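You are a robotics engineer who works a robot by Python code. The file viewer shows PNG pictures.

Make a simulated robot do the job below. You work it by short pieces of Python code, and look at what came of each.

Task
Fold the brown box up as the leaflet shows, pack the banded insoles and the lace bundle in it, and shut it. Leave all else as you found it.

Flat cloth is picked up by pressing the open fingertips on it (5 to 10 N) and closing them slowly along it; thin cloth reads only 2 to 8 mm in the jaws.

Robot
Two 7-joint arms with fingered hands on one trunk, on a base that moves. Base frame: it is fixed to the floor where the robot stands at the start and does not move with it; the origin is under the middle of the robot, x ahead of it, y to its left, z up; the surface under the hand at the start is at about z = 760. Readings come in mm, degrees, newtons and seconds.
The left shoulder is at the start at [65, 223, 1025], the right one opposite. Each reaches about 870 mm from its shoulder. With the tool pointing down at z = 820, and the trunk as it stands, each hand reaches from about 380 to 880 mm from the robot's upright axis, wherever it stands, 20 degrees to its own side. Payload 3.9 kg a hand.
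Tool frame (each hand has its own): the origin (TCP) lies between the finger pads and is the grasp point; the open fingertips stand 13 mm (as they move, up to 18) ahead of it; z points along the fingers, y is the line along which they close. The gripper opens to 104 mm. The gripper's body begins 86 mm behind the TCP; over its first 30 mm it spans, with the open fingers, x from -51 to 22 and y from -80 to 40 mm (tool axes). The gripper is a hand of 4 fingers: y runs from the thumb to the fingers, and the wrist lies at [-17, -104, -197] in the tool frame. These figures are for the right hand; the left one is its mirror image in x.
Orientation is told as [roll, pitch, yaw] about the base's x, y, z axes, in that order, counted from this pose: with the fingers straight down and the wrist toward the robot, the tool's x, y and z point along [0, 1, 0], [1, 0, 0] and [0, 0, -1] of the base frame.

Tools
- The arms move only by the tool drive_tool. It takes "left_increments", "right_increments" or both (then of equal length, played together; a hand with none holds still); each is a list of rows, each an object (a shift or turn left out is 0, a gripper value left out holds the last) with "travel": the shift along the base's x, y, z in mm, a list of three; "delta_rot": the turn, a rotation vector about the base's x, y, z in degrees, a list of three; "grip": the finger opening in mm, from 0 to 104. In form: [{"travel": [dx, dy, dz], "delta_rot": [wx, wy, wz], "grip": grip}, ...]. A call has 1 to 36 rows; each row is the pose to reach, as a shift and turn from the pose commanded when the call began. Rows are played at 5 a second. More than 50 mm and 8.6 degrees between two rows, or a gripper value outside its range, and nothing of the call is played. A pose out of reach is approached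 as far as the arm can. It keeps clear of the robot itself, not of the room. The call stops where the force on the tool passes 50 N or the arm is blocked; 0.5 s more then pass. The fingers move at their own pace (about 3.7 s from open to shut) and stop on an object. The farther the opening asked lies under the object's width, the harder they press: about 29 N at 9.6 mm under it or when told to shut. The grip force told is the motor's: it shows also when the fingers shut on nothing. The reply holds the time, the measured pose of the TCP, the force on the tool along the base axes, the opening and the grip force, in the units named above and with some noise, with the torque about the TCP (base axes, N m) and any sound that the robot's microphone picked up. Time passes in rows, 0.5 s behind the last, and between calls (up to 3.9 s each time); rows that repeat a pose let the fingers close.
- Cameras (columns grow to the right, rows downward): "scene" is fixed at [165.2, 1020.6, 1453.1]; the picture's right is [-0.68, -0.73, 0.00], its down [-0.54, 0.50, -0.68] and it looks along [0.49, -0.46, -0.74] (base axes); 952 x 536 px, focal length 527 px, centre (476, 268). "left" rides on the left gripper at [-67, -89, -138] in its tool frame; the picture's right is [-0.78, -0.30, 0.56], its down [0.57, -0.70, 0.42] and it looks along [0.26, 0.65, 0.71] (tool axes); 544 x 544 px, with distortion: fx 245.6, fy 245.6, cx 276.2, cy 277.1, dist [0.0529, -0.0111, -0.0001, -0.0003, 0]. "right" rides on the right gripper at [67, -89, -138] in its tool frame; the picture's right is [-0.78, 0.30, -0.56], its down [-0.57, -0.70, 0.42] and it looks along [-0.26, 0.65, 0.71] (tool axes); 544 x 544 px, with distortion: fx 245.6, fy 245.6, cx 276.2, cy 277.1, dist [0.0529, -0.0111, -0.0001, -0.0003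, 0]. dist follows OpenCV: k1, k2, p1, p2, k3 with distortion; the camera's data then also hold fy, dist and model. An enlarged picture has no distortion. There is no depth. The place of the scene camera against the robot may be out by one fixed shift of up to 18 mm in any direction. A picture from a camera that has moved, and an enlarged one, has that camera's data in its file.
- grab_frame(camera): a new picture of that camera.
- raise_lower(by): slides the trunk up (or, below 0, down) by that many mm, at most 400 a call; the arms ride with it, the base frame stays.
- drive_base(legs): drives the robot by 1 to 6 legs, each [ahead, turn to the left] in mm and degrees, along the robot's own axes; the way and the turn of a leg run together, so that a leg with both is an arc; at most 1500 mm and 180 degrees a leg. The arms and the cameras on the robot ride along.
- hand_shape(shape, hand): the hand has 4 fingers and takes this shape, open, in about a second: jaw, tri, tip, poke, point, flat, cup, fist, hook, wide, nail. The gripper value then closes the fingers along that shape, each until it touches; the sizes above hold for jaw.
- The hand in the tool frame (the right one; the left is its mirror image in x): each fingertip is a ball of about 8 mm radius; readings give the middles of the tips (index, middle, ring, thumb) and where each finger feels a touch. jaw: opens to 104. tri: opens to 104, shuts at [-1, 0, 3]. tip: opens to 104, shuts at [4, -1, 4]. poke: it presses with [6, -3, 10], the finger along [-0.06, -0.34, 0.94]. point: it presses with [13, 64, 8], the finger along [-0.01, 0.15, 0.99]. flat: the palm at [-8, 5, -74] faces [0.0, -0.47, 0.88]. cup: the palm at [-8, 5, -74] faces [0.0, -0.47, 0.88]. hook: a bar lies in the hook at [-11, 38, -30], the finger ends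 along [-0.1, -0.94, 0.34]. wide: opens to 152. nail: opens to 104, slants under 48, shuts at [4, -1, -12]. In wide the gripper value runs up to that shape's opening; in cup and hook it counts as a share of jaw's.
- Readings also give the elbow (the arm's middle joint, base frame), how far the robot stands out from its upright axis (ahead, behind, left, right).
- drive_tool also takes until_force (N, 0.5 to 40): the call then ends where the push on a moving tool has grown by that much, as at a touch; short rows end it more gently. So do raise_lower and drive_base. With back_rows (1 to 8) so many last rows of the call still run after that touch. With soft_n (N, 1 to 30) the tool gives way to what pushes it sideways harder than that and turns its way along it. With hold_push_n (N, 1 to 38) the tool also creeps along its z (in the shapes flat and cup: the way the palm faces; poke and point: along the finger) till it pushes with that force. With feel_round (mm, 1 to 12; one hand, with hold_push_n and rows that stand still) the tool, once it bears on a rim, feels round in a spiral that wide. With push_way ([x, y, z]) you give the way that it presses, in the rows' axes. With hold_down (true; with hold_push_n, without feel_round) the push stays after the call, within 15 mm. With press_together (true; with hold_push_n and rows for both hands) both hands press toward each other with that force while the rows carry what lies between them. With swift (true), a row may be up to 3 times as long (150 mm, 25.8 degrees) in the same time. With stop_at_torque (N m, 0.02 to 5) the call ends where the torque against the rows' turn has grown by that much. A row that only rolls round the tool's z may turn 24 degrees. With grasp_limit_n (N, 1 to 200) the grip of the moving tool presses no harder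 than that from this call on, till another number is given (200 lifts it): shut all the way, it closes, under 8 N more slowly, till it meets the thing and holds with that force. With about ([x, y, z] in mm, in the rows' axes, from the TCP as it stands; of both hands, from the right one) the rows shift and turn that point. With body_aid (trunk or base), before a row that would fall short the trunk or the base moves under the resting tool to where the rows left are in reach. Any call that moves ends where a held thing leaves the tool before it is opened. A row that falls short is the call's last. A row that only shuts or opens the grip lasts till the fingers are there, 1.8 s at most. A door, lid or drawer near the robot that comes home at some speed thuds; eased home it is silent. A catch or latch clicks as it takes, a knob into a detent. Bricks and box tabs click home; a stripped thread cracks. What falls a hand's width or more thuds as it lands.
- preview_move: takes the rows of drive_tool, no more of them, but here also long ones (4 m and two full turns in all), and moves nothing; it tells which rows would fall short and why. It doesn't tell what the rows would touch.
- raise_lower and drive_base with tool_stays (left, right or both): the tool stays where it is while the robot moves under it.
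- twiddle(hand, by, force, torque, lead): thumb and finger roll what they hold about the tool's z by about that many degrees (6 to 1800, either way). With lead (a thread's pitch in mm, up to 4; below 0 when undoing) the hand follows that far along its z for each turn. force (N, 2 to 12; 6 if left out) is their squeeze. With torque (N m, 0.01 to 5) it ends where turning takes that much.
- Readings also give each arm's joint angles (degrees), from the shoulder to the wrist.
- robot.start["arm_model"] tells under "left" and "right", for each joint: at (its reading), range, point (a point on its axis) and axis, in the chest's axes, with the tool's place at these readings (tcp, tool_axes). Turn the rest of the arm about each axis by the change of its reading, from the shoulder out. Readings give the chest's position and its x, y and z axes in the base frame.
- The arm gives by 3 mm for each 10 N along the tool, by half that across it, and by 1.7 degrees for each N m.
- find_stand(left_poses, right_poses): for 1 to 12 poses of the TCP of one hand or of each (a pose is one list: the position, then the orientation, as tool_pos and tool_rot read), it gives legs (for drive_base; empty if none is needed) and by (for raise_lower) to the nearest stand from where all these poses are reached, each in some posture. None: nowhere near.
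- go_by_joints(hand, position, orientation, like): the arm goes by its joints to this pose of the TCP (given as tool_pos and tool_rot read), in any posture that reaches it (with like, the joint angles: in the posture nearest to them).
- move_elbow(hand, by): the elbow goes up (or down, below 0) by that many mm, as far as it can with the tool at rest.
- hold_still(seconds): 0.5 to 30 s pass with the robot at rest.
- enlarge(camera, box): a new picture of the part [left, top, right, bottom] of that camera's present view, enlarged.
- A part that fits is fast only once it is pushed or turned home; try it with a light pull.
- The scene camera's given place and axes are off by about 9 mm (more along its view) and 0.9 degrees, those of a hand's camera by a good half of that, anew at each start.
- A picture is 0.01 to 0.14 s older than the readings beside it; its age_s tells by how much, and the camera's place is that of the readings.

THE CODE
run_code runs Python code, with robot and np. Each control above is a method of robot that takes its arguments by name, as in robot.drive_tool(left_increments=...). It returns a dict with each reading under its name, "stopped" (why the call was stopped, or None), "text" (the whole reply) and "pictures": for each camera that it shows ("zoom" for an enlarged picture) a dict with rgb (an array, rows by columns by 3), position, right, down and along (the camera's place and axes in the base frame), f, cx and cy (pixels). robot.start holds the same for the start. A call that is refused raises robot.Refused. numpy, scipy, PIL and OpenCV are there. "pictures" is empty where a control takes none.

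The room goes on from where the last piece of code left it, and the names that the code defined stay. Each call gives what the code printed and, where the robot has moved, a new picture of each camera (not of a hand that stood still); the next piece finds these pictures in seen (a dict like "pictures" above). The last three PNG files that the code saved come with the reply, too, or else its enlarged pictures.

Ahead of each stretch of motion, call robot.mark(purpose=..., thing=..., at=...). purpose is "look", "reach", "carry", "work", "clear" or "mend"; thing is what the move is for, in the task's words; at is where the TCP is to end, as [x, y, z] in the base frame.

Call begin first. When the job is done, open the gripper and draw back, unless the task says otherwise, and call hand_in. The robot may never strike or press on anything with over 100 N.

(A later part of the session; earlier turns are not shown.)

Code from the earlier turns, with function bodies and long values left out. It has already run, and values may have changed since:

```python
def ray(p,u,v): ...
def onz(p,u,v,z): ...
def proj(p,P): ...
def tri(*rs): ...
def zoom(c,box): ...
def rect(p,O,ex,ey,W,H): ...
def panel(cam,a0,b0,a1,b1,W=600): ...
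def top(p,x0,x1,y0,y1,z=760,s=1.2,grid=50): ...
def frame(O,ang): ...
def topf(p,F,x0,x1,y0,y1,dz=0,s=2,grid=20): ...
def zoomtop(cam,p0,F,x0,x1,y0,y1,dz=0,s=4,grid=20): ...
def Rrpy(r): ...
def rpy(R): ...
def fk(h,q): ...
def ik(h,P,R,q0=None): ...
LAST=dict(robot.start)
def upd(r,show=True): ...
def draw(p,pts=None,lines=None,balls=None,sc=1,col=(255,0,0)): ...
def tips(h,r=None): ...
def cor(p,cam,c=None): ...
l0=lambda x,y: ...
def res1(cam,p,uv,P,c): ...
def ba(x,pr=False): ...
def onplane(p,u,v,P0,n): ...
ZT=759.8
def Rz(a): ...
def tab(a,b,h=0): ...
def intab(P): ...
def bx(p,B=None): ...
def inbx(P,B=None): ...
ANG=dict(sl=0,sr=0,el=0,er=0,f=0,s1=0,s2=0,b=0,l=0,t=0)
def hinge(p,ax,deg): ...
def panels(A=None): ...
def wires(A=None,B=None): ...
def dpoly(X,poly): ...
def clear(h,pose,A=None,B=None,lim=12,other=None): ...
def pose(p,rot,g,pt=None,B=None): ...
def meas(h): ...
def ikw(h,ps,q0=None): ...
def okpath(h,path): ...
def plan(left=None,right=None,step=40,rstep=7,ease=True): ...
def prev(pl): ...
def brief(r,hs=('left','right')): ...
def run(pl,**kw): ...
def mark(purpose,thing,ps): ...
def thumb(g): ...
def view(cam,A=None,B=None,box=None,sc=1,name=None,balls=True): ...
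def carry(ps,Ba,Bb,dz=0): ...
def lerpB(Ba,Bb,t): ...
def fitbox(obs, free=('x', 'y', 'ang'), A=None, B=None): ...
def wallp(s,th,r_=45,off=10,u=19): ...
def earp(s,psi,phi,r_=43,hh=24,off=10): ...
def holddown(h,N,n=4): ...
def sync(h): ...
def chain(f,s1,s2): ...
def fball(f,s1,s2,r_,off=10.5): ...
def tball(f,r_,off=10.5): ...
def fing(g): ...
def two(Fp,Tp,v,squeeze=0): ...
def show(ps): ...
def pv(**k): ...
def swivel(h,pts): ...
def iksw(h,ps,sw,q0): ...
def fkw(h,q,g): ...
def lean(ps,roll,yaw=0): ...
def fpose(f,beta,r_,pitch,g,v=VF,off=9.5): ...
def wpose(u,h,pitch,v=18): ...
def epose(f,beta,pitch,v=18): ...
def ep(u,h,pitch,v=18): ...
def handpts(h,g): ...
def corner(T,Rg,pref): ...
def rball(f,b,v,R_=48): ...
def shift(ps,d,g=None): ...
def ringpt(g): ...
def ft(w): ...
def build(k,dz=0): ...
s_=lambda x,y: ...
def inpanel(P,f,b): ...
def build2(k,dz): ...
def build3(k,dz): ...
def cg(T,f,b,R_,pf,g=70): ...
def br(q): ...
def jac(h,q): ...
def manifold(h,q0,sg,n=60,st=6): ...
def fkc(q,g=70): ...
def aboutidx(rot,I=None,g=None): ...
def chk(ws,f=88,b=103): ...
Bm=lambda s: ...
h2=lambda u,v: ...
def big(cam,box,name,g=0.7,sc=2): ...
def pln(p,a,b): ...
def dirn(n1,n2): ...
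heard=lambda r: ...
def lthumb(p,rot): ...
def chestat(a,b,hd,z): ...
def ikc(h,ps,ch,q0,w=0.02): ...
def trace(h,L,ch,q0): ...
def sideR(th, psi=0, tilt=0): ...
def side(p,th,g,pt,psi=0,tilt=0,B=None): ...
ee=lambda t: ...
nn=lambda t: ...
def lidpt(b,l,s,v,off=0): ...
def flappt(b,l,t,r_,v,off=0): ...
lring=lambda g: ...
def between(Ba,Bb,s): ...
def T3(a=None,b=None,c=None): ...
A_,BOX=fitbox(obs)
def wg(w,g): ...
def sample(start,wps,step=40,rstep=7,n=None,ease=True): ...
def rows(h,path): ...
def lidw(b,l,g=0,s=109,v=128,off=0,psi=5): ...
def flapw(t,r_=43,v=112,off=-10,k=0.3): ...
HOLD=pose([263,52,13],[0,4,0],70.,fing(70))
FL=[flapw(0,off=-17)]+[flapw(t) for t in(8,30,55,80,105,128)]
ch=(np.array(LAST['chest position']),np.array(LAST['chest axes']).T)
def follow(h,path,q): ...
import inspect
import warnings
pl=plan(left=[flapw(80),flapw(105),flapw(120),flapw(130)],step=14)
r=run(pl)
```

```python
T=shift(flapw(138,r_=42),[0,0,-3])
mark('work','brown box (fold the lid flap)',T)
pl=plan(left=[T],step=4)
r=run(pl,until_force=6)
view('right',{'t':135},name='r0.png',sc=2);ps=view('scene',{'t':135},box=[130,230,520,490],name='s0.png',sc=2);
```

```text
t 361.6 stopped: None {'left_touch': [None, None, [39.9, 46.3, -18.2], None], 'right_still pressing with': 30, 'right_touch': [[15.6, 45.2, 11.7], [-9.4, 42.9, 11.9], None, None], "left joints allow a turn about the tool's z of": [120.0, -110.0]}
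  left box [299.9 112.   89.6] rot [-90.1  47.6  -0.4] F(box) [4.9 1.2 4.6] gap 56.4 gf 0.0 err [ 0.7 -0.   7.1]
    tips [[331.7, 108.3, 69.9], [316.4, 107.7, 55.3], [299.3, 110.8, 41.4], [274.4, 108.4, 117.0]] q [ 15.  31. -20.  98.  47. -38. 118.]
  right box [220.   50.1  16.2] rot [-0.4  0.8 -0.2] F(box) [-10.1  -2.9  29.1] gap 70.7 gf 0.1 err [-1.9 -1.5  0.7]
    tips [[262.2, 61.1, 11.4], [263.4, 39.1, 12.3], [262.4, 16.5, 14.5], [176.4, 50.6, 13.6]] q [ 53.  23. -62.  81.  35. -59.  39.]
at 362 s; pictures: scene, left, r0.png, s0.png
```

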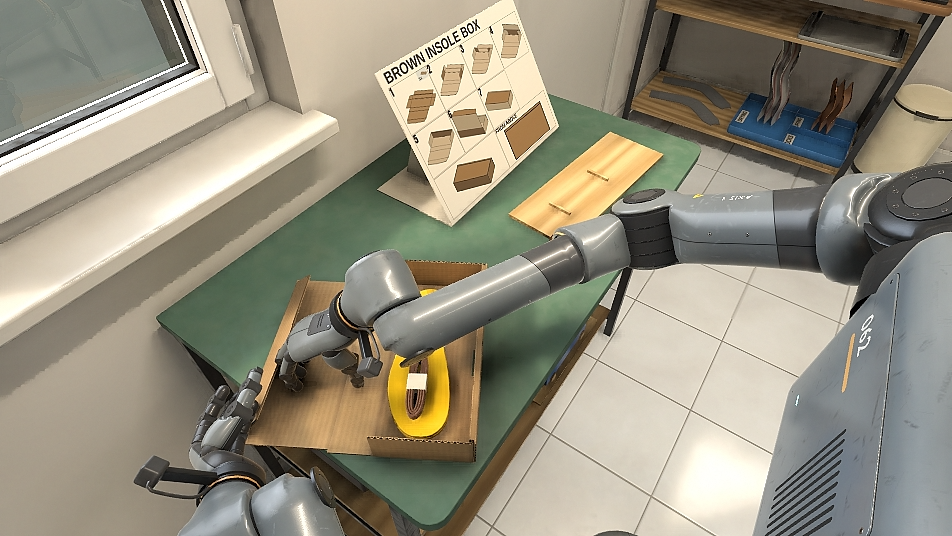

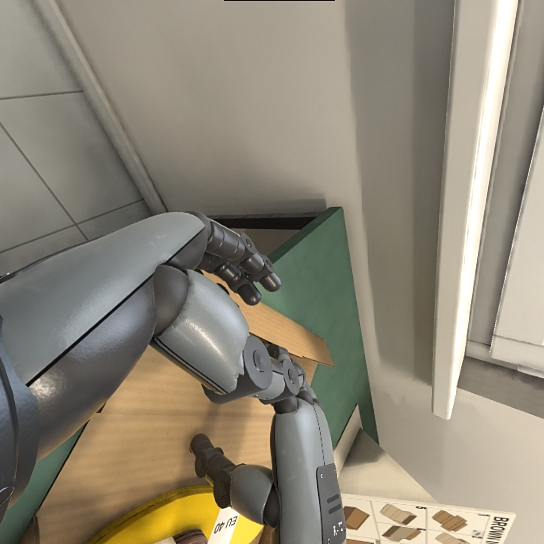

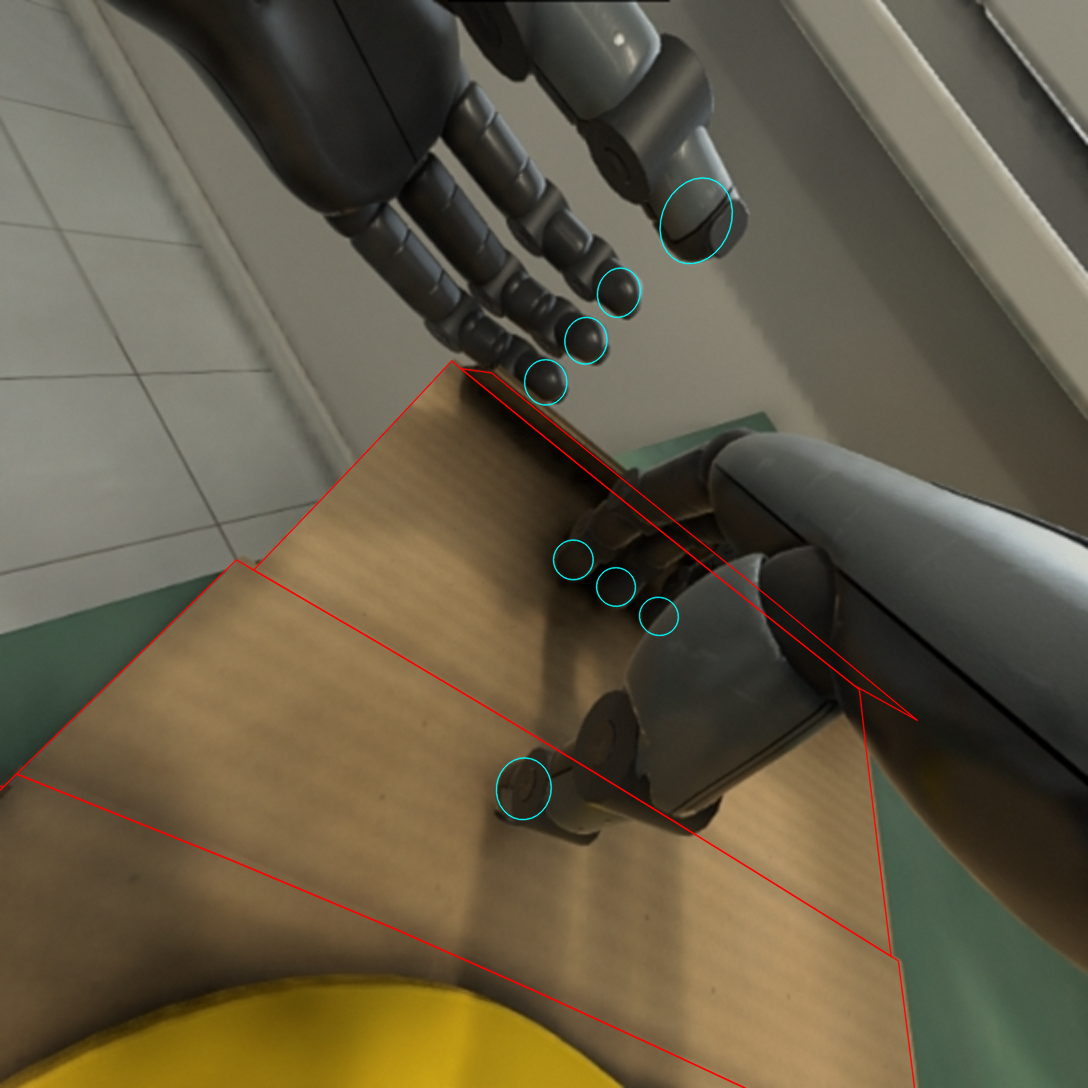

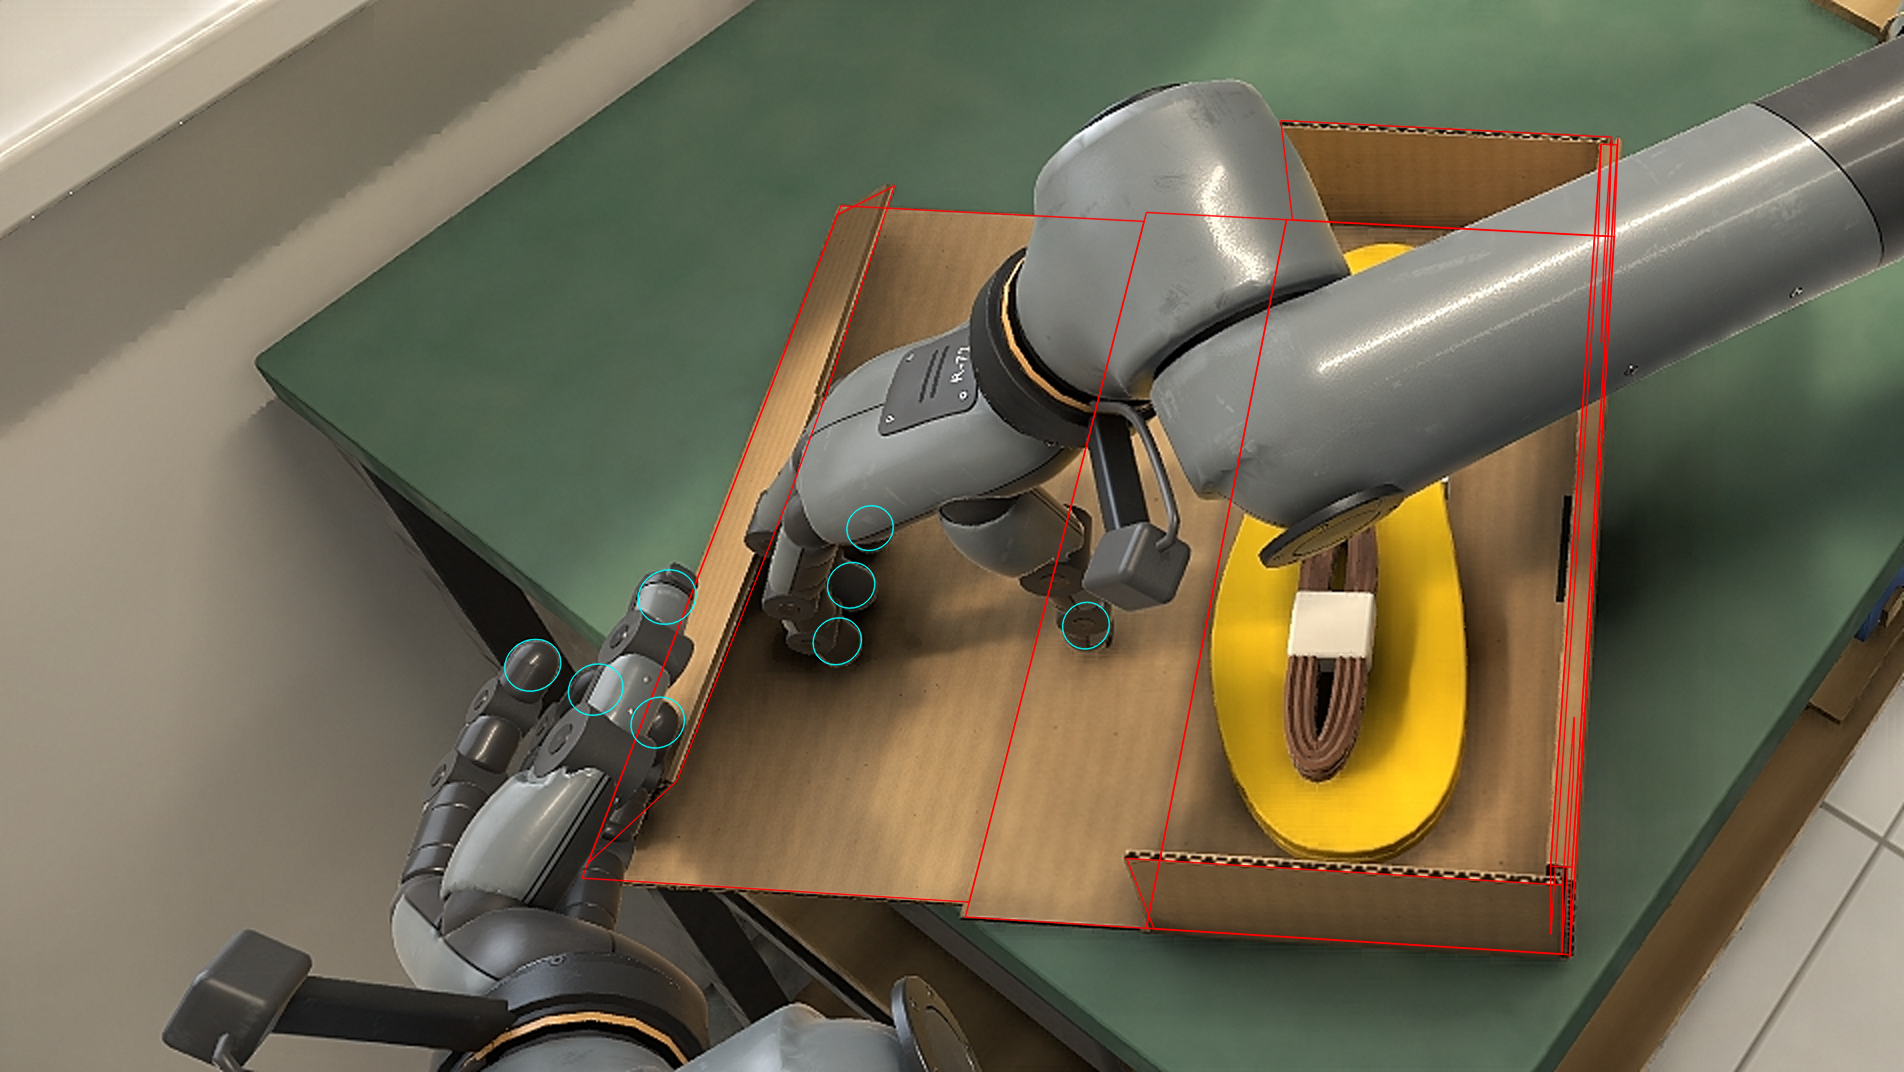

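```python
sync('left')
G0=lidw(0,0,26,s=107,v=129)
W=[flapw(108,v=122,off=-12),wg(flapw(85,v=168,off=-12),50) if False else shift(flapw(85,v=168,off=-12),[0,0,0],48),lidw(0,0,34,s=112,v=176,off=6),lidw(0,0,28,s=107,v=160),G0]
pl=plan(left=W,step=24)
for p in pl['left']: print(show(p)[0],clear('left',p,{'t':75},lim=7))
mark('reach','brown box (lid edge)',G0)
r=run(pl)
view('right',{'t':73},name='r0.png',sc=2);ps=view('scene',{'t':73},box=[130,230,520,490],name='s0.png',sc=2);
```

```text
[307.9 112.9  91.1] []
[323.1 117.4  93.5] ['flap-middle -1']
[337.7 132.7  93.6] ['flap-ring 0']
[350.3 155.4  92. ] []
[352.2 168.8  89.4] []
[344.1 174.2  77.5] []
[332.7 179.2  55.6] []
[320.7 182.2  31.3] []
[310.8 181.5  12.3] []
[305.  173.5   3.5] []
[301.8 156.7   1.4] []
[302.  140.9   1.4] []
[302.7 132.5   1.4] []
t 365.5 stopped: None {'right_still pressing with': 30, 'right_touch': [None, [-8.8, 42.5, 12.9], None, None], "left joints allow a turn about the tool's z of": [130.0, -50.0]}
  left box [303.2 131.9  -6.4] rot [-147.9   89.7  -53.2] F(box) [-0.2 -0.9 -0.1] gap 23.0 gf 0.1 err [ 0.5 -0.6 -7.8]
    tips [[312.7, 128.6, -27.0], [293.1, 126.8, -27.0], [272.0, 129.3, -27.2], [304.4, 129.2, 15.5]] q [ 21.  31. -18.  81.  74. -54. 128.]
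  right box [220.5  50.2  16.5] rot [-0.5  0.8 -0. ] F(box) [-8.6 -1.8 29.9] gap 70.8 gf 0.0 err [-1.5 -1.4  1. ]
    tips [[262.6, 61.3, 11.7], [263.3, 38.1, 11.7], [263.1, 16.8, 14.9], [176.9, 50.5, 13.9]] q [ 53.  23. -62.  81.  35. -59.  39.]
at 366 s; pictures: scene, left, r0.png, s0.png
```

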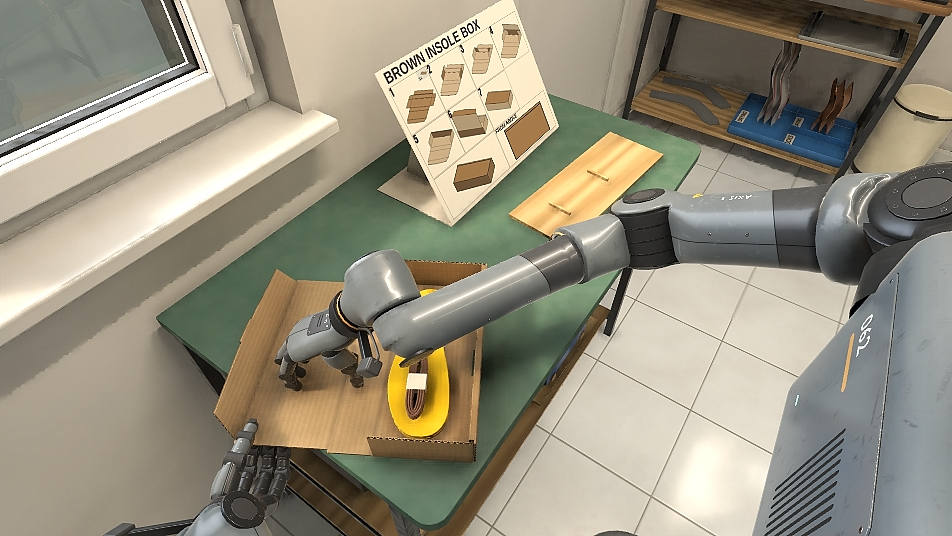

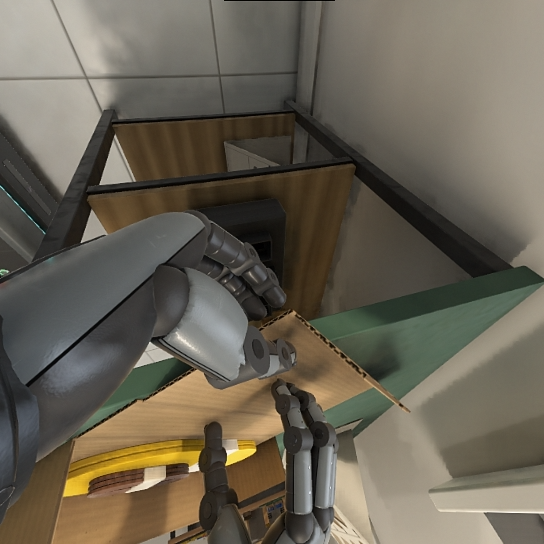

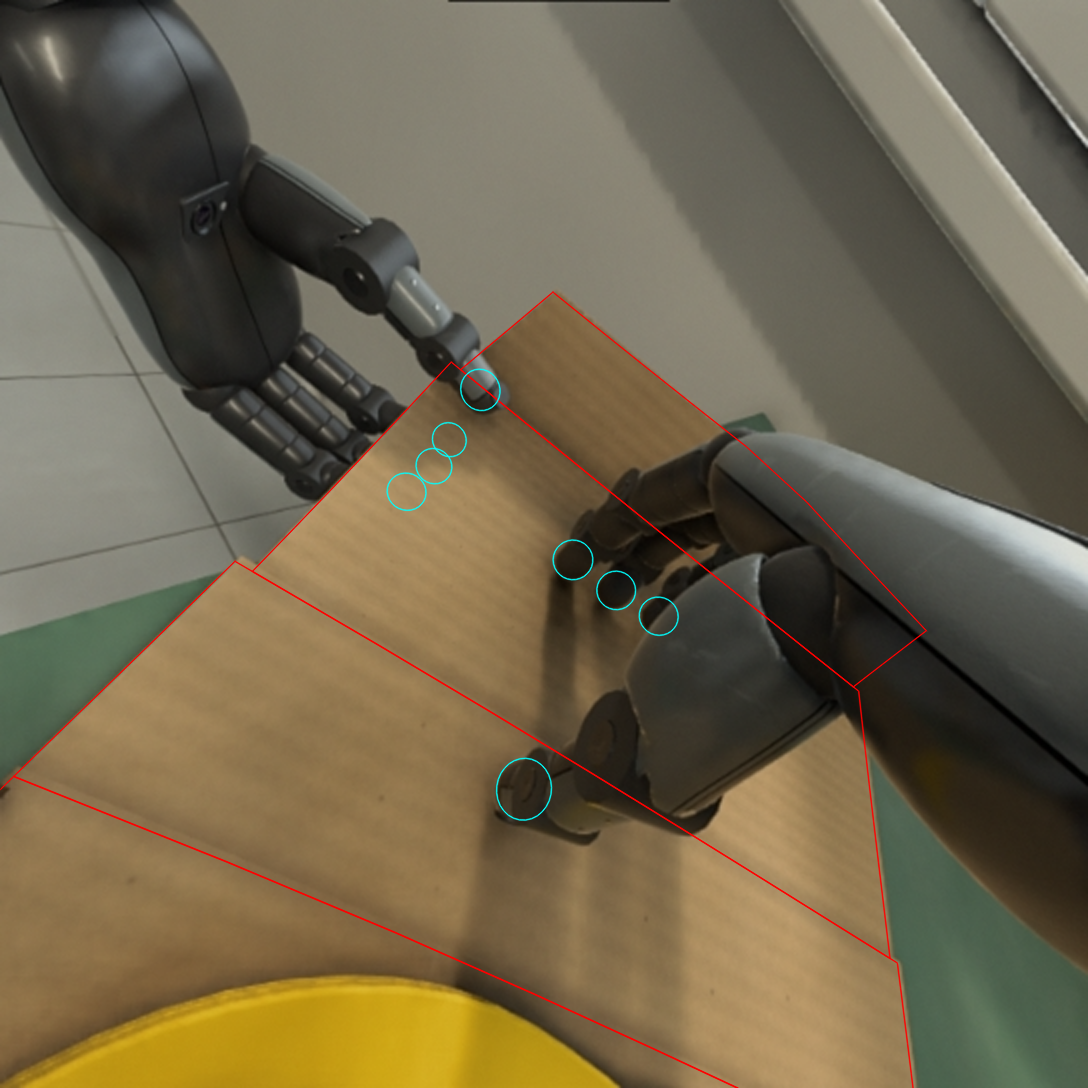

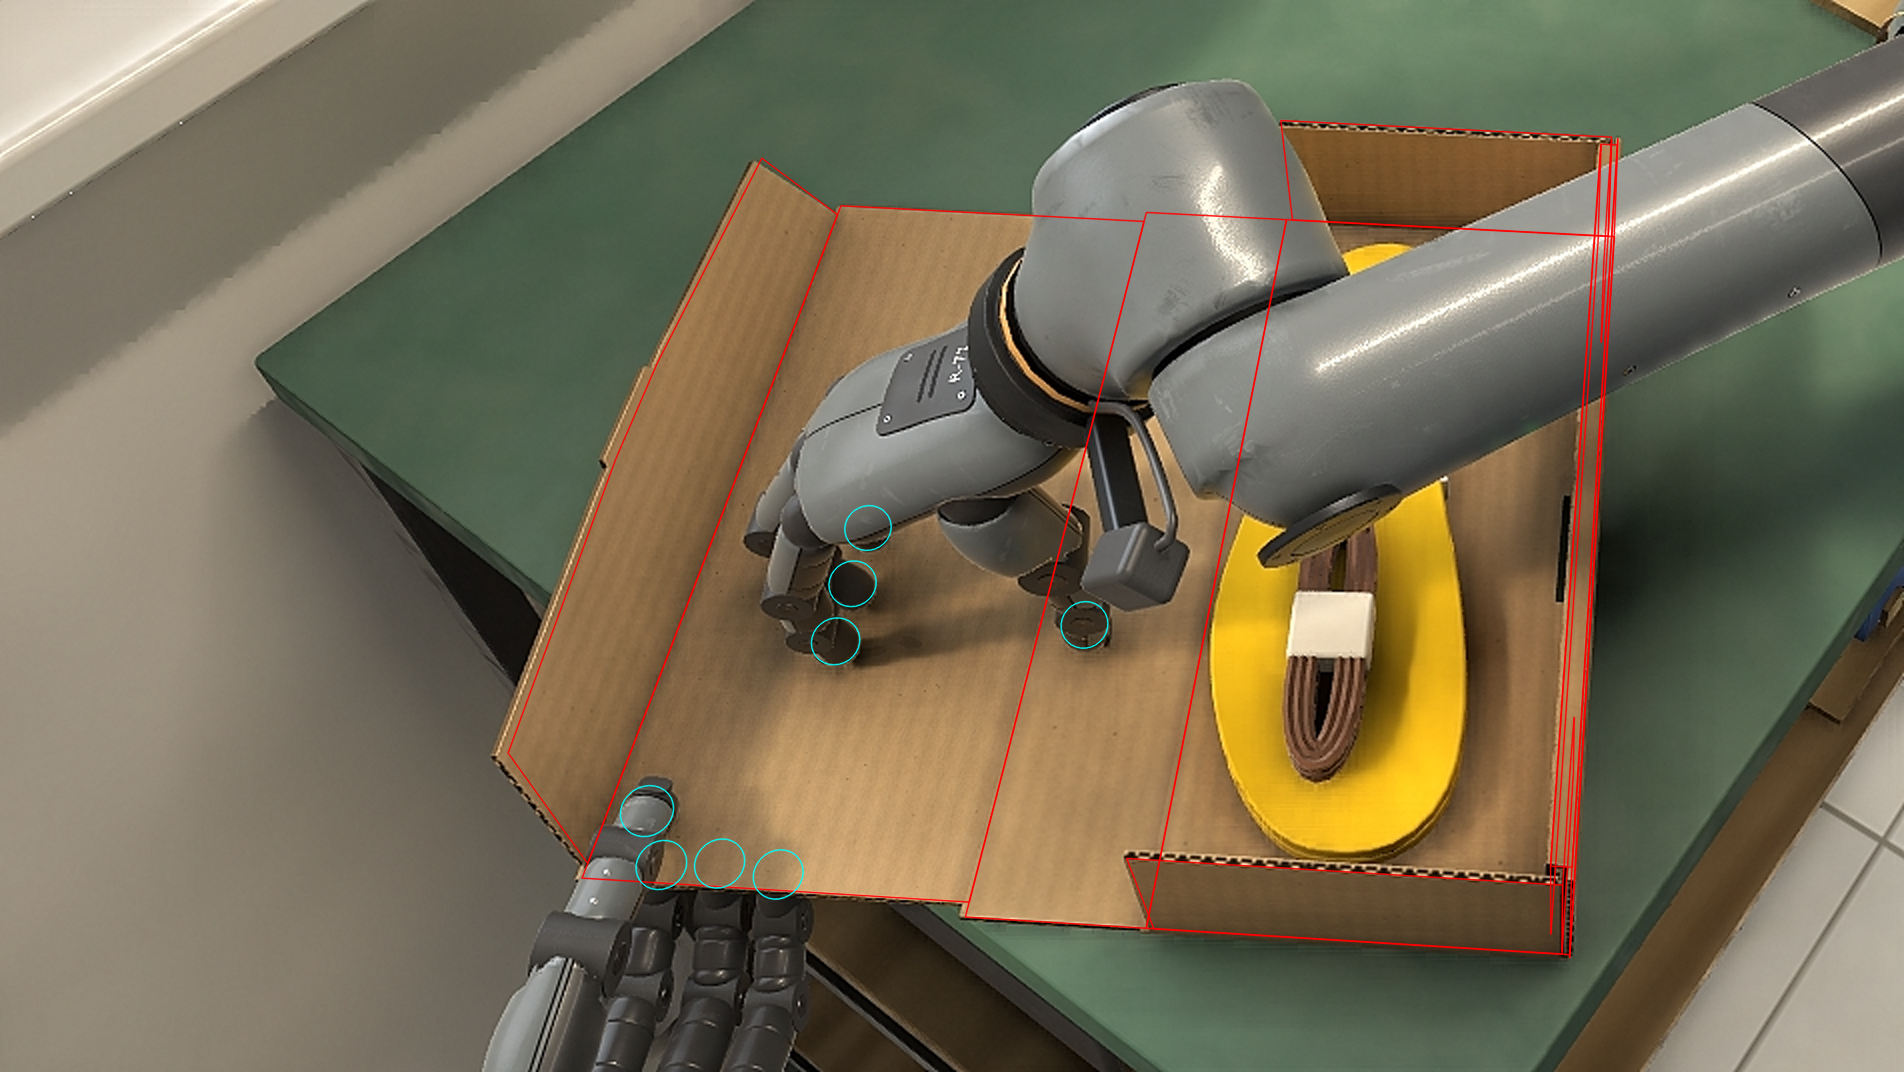

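```python
ANG['t']=67
for g,pi,u in((36,-12,36),(40,-12,37),(44,-10,38),(40,-8,36),(48,-8,38)):
    H2=pose([u,-40,12.5],[0,pi,0],float(g),fing(g))
    print(g,pi,u,inbx(H2[0]+H2[1]@thumb(g)),clear('right',H2))
H2=pose([38,-40,12.5],[0,-10,0],44.,fing(44))
for b,l in((45,0),(90,0),(90,15),(90,25),(90,35),(90,45)):
    print(b,l,clear('right',H2,{'b':b,'l':l},lim=40,other=lidw(b,l,s=107)))
def corner(b,l,t,v=50,s=115,r_=29): return two(lidpt(b,l,s,v,-10),flappt(b,l,t,r_,v,-10),v)
L=[('up',shift(HOLD,[-60,-20,75])),('over',shift(H2,[0,0,75])),('H2',H2),('c65',corner(90,55,65)),('c108',corner(90,55,108)),('c70',corner(90,70,103))]
trace('right',L,ch,LAST['right_joint angles'])
for n,p in L: print(n,show(p))
print(inbx(tab(0,0,0)))
```

```text
36 -12 36 [-15.5 -40.    2.3] ['bottom-index 0', 'front-thumb 7', 'table-thumb -7']
40 -12 37 [-18.4 -40.    1.5] ['bottom-index -0', 'front-thumb 10', 'table-thumb -8']
44 -10 38 [-21.7 -40.    2.7] ['bottom-index -0', 'table-thumb -7']
40 -8 36 [-20.1 -40.    5.4] ['bottom-index -0', 'front-thumb 11', 'table-thumb -4']
48 -8 38 [-26.  -40.    4.3] ['bottom-index -0', 'table-thumb -6']
45 0 ['bottom-index -0', 'earr-ring1 28', 'front-thumb 13', 'strip-index2 15', 'inner-index2 15', 'table-thumb -7']
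90 0 ['bottom-index -0', 'earr-ring1 28', 'front-thumb 13', 'strip-index2 15', 'inner-index2 15', 'table-thumb -7']
90 15 ['bottom-index -0', 'earr-ring1 28', 'front-thumb 13', 'strip-index2 15', 'inner-index2 15', 'table-thumb -7']
90 25 ['bottom-index -0', 'earr-ring1 28', 'front-thumb 13', 'strip-index2 15', 'inner-index2 15', 'table-thumb -7']
90 35 ['bottom-index -0', 'earr-ring1 28', 'front-thumb 13', 'strip-index2 15', 'inner-index2 15', 'flap-palm 34', 'table-thumb -7']
90 45 ['bottom-index -0', 'earr-ring1 28', 'front-thumb 13', 'strip-index2 15', 'inner-index2 15', 'flap-palm 7', 'table-thumb -7']
   up [ 52.  36. -56. 103.  43. -72.  41.] err 0.0 elbow [ -52. -470.  243.] wrist [ 141. -182.  298.]
   over [ 14.  64. -39. 135.  28. -53.  41.] err 0.0 elbow [-217. -614.  236.] wrist [   8. -347.  261.]
   H2 [  9.  58. -44. 127.  18. -46.  39.] err 0.0 elbow [-234. -598.  202.] wrist [   8. -347.  186.]
   c65 [ 25.  49. -46. 140.  22. -75.  46.] err 0.0 elbow [-160. -558.  196.] wrist [ -21. -260.  312.]
   c108 [ -5.  41. -42. 135. -20. -37.  48.] err 0.0 elbow [-299. -546.  136.] wrist [ -76. -293.  215.]
   c70 [-23.  25. -34. 127. -33.  -9.  40.] err 0.0 elbow [-401. -474.  112.] wrist [-100. -308.  143.]
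up (array([160.4,  32. ,  94.7]), array([ 0.,  4., -0.]), 70.0)
over (array([  7.8, -40. ,  85.9]), array([  0., -10.,  -0.]), 44.0)
H2 (array([  7.8, -40. ,  10.9]), array([  0., -10.,  -0.]), 44.0)
c65 (array([ 25.2,  50. , 134.3]), array([ 0. , -8.9,  0. ]), np.float64(29.7))
c108 (array([ 29.6,  50. , 124.1]), array([  0. , -37.9,  -0. ]), np.float64(26.1))
c70 (array([15.7, 50. , 94.9]), array([ -0. , -49.4,  -0. ]), np.float64(26.8))
[ 44.5 244.1   0. ]
at 366 s; pictures: none, as the robot has not moved
```

```python
H2=pose([36,-45,12.5],[0,0,0],40.,fing(40))
print(clear('right',H2,lim=20))
for b,l in((90,0),(90,15),(90,25)):
    print(b,l,clear('right',H2,{'b':b,'l':l},lim=40,other=lidw(b,l,s=107)))
sync('left');sync('right')
OV=shift(H2,[0,0,88])
pl=plan(right=[shift(HOLD,[0,0,45]),shift(HOLD,[-60,-25,84],60),OV],left=[G0],step=32)
for p in pl['right']: print(show(p)[0],clear('right',shift(p,[0,0,-18]),lim=10))
mark('reach','brown box (hold the tray)',H2)
r=run(pl)
pr=view('right',name='r0.png',sc=2);ps=view('scene',box=[130,230,520,490],name='s0.png',sc=2);
```

```text
['bottom-index -0', 'front-thumb 11', 'strip-thumb1 12', 'inner-thumb 17', 'table-index 1']
90 0 ['bottom-index -0', 'earr-ring 29', 'front-thumb 11', 'strip-thumb1 12', 'inner-thumb 17', 'table-index 1']
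90 15 ['bottom-index -0', 'earr-ring 29', 'front-thumb 11', 'strip-thumb1 12', 'inner-thumb 17', 'table-index 1']
90 25 ['bottom-index -0', 'earr-ring 29', 'front-thumb 11', 'strip-thumb1 12', 'inner-thumb 17', 'table-index 1']
[220.9  50.7  28.2] ['back-thumb -1', 'lid-index -7', 'table-index -7']
[220.8  51.5  50.9] []
[217.4  51.2  73.2] []
[195.2  42.1  92.3] []
[166.1  29.5 103.2] []
[141.6  18.7 103.8] []
[116.8   7.4 104. ] []
[ 91.4  -4.4 104.1] []
[ 65.3 -16.8 104.1] []
[ 38.5 -29.8 104.2] []
[ 17.8 -40.1 104.2] []
[  8.  -45.  104.2] []
t 369.3 stopped: None {"left joints allow a turn about the tool's z of": [140.0, -60.0], "right joints allow a turn about the tool's z of": [70.0, -220.0]}
  left box [303.2 131.7  -0.3] rot [ 152.9   89.8 -112.3] F(box) [-0.6 -0.1  0. ] gap 27.2 gf 0.0 err [ 0.5 -0.7 -1.6]
    tips [[312.6, 128.5, -20.9], [293.0, 126.7, -20.9], [271.9, 129.2, -21.0], [304.5, 129.0, 21.6]] q [ 20.  31. -18.  84.  74. -54. 130.]
  right box [  6.6 -44.2  83.6] rot [ 0.1  0.2 -0. ] F(box) [-0.   0.3 -0.3] gap 38.3 gf 0.0 err [0. 0. 0.]
    tips [[34.7, -35.1, 79.2], [34.2, -54.7, 79.7], [34.1, -76.2, 82.2], [-22.1, -44.0, 80.7]] q [ 25.  66. -43. 133.  41. -62.  40.]
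at 369 s; pictures: scene, right, left, r0.png, s0.png
```

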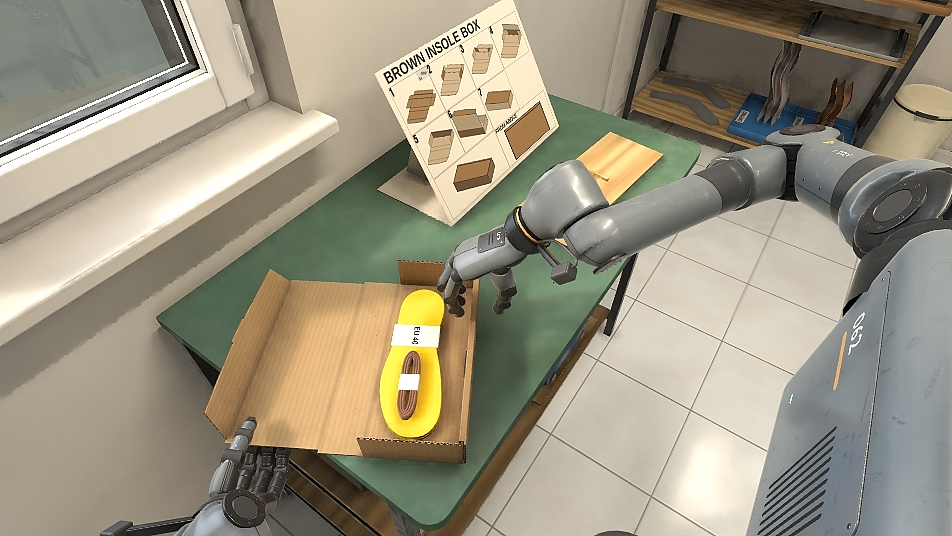

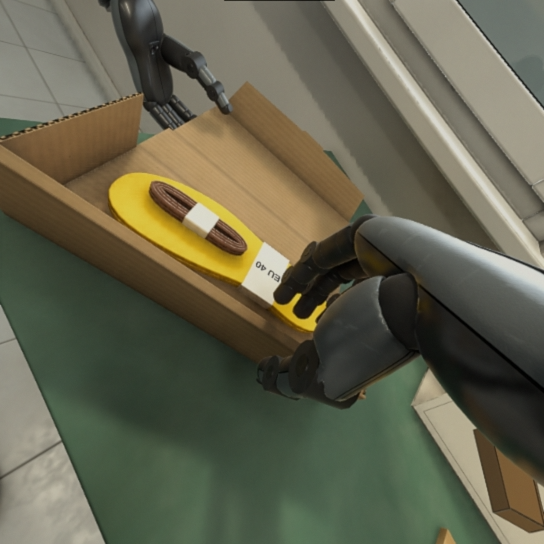

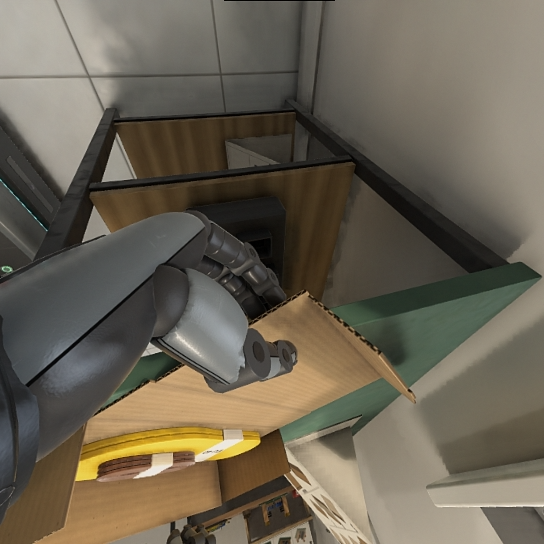

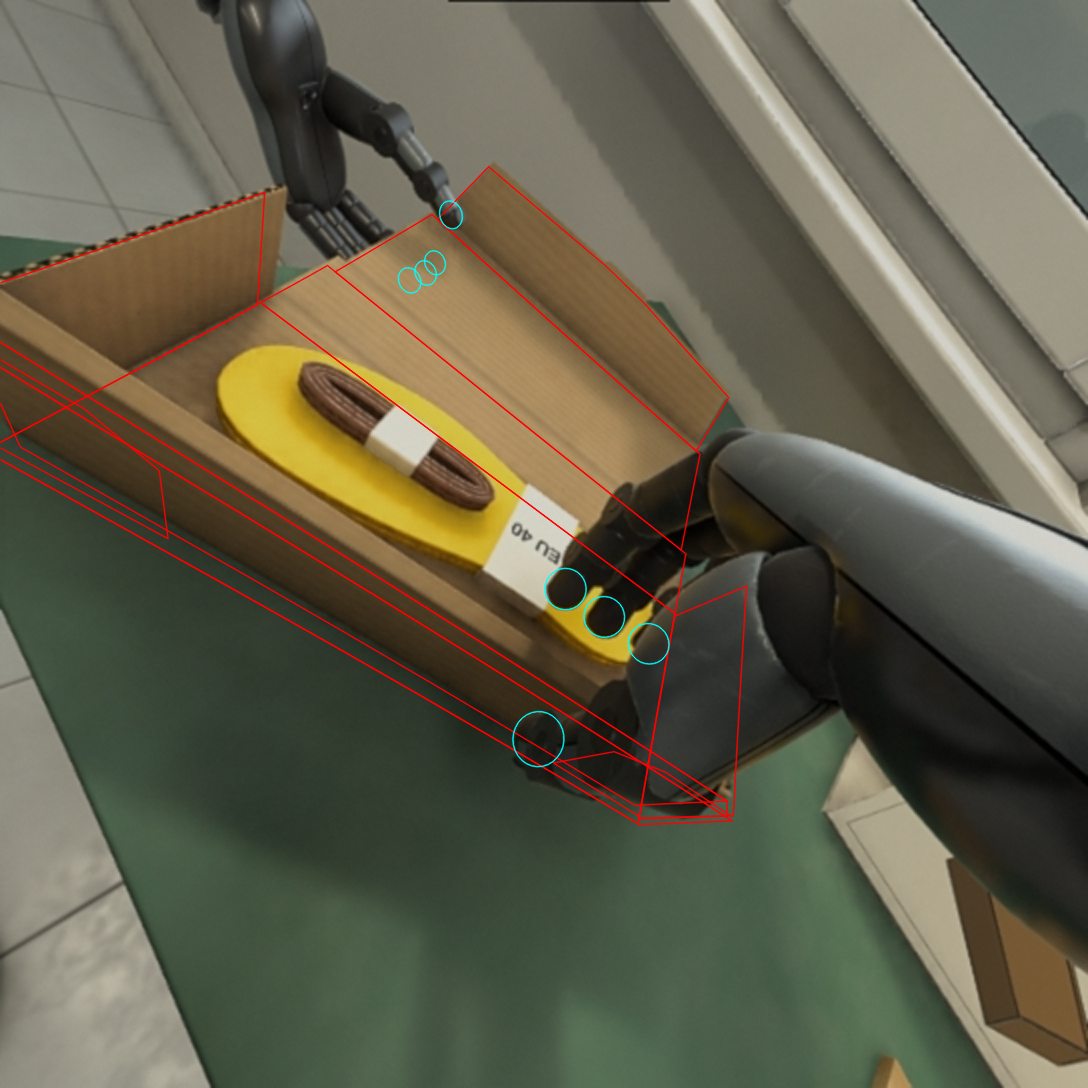

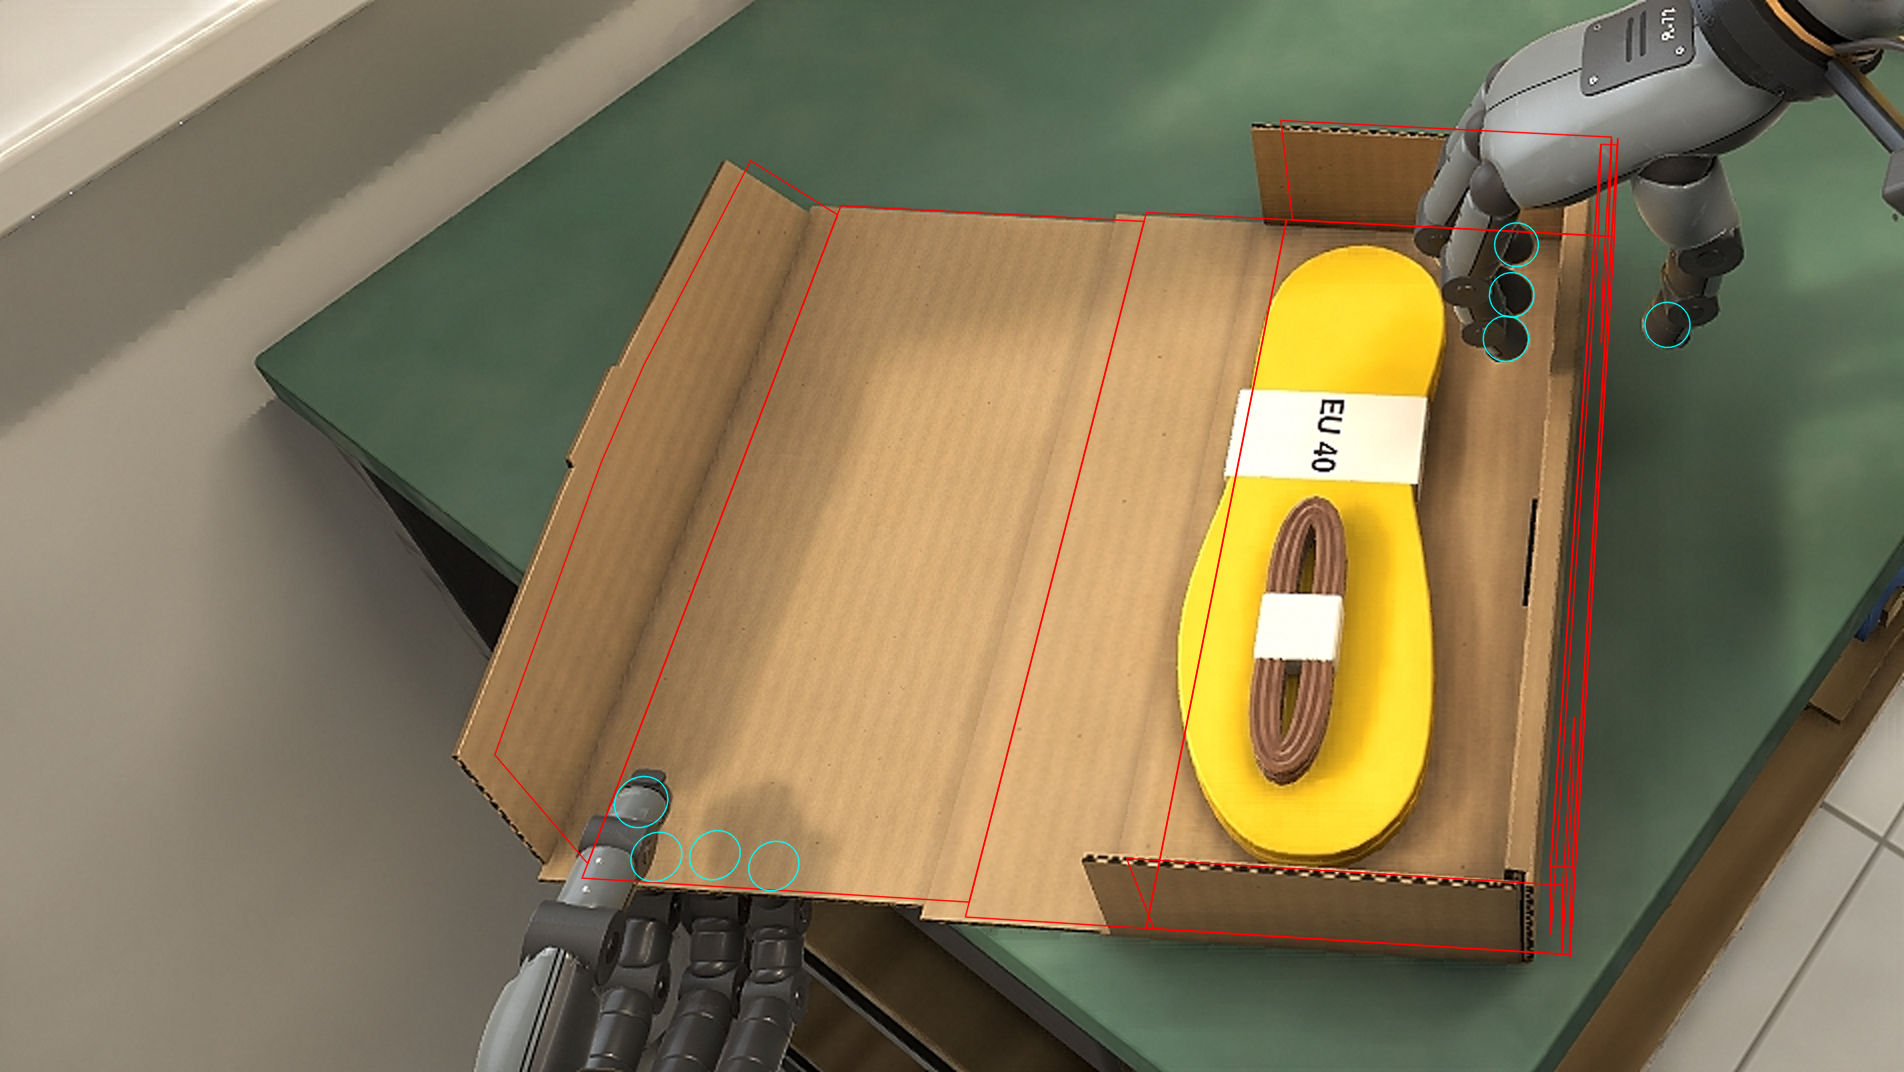

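```python
obs=[(ps,h2(540,880),'lid',1),(ps,h2(812,207),'lid',2),(ps,h2(1115,215),'back',2),(ps,h2(922,918),'back',1),(ps,h2(1531,959),'front',0),(ps,h2(1084,859),'sidel',2),(ps,h2(1252,124),'sider',2),(ps,h2(455,757),'flap',1),(ps,h2(726,161),'flap',4)]
A,B=fitbox(obs,('x','y','ang','t'))
print(inbx(B['O']),A['t'],intab(B['O']))
BOX.update(B);ANG.update(A)
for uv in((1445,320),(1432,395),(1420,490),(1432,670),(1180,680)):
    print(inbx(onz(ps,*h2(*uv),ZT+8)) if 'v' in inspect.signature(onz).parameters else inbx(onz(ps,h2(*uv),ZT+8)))
pr=view('right',name='r0.png',sc=2);pl_=view('left',name='l0.png',sc=2)
print(inbx(tips('left')),inbx(tips('right')))
```

```text
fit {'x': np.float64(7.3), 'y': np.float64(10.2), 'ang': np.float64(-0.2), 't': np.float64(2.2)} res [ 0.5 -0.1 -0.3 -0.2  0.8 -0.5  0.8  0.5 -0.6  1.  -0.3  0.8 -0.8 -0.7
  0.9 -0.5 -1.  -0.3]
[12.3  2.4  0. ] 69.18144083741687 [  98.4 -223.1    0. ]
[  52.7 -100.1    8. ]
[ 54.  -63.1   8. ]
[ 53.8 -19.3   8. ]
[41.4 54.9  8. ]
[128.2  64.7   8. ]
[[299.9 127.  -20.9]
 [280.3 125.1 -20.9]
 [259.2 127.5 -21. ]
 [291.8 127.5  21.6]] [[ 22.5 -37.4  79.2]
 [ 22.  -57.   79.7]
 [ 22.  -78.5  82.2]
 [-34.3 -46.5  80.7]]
at 369 s; pictures: r0.png, l0.png
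```

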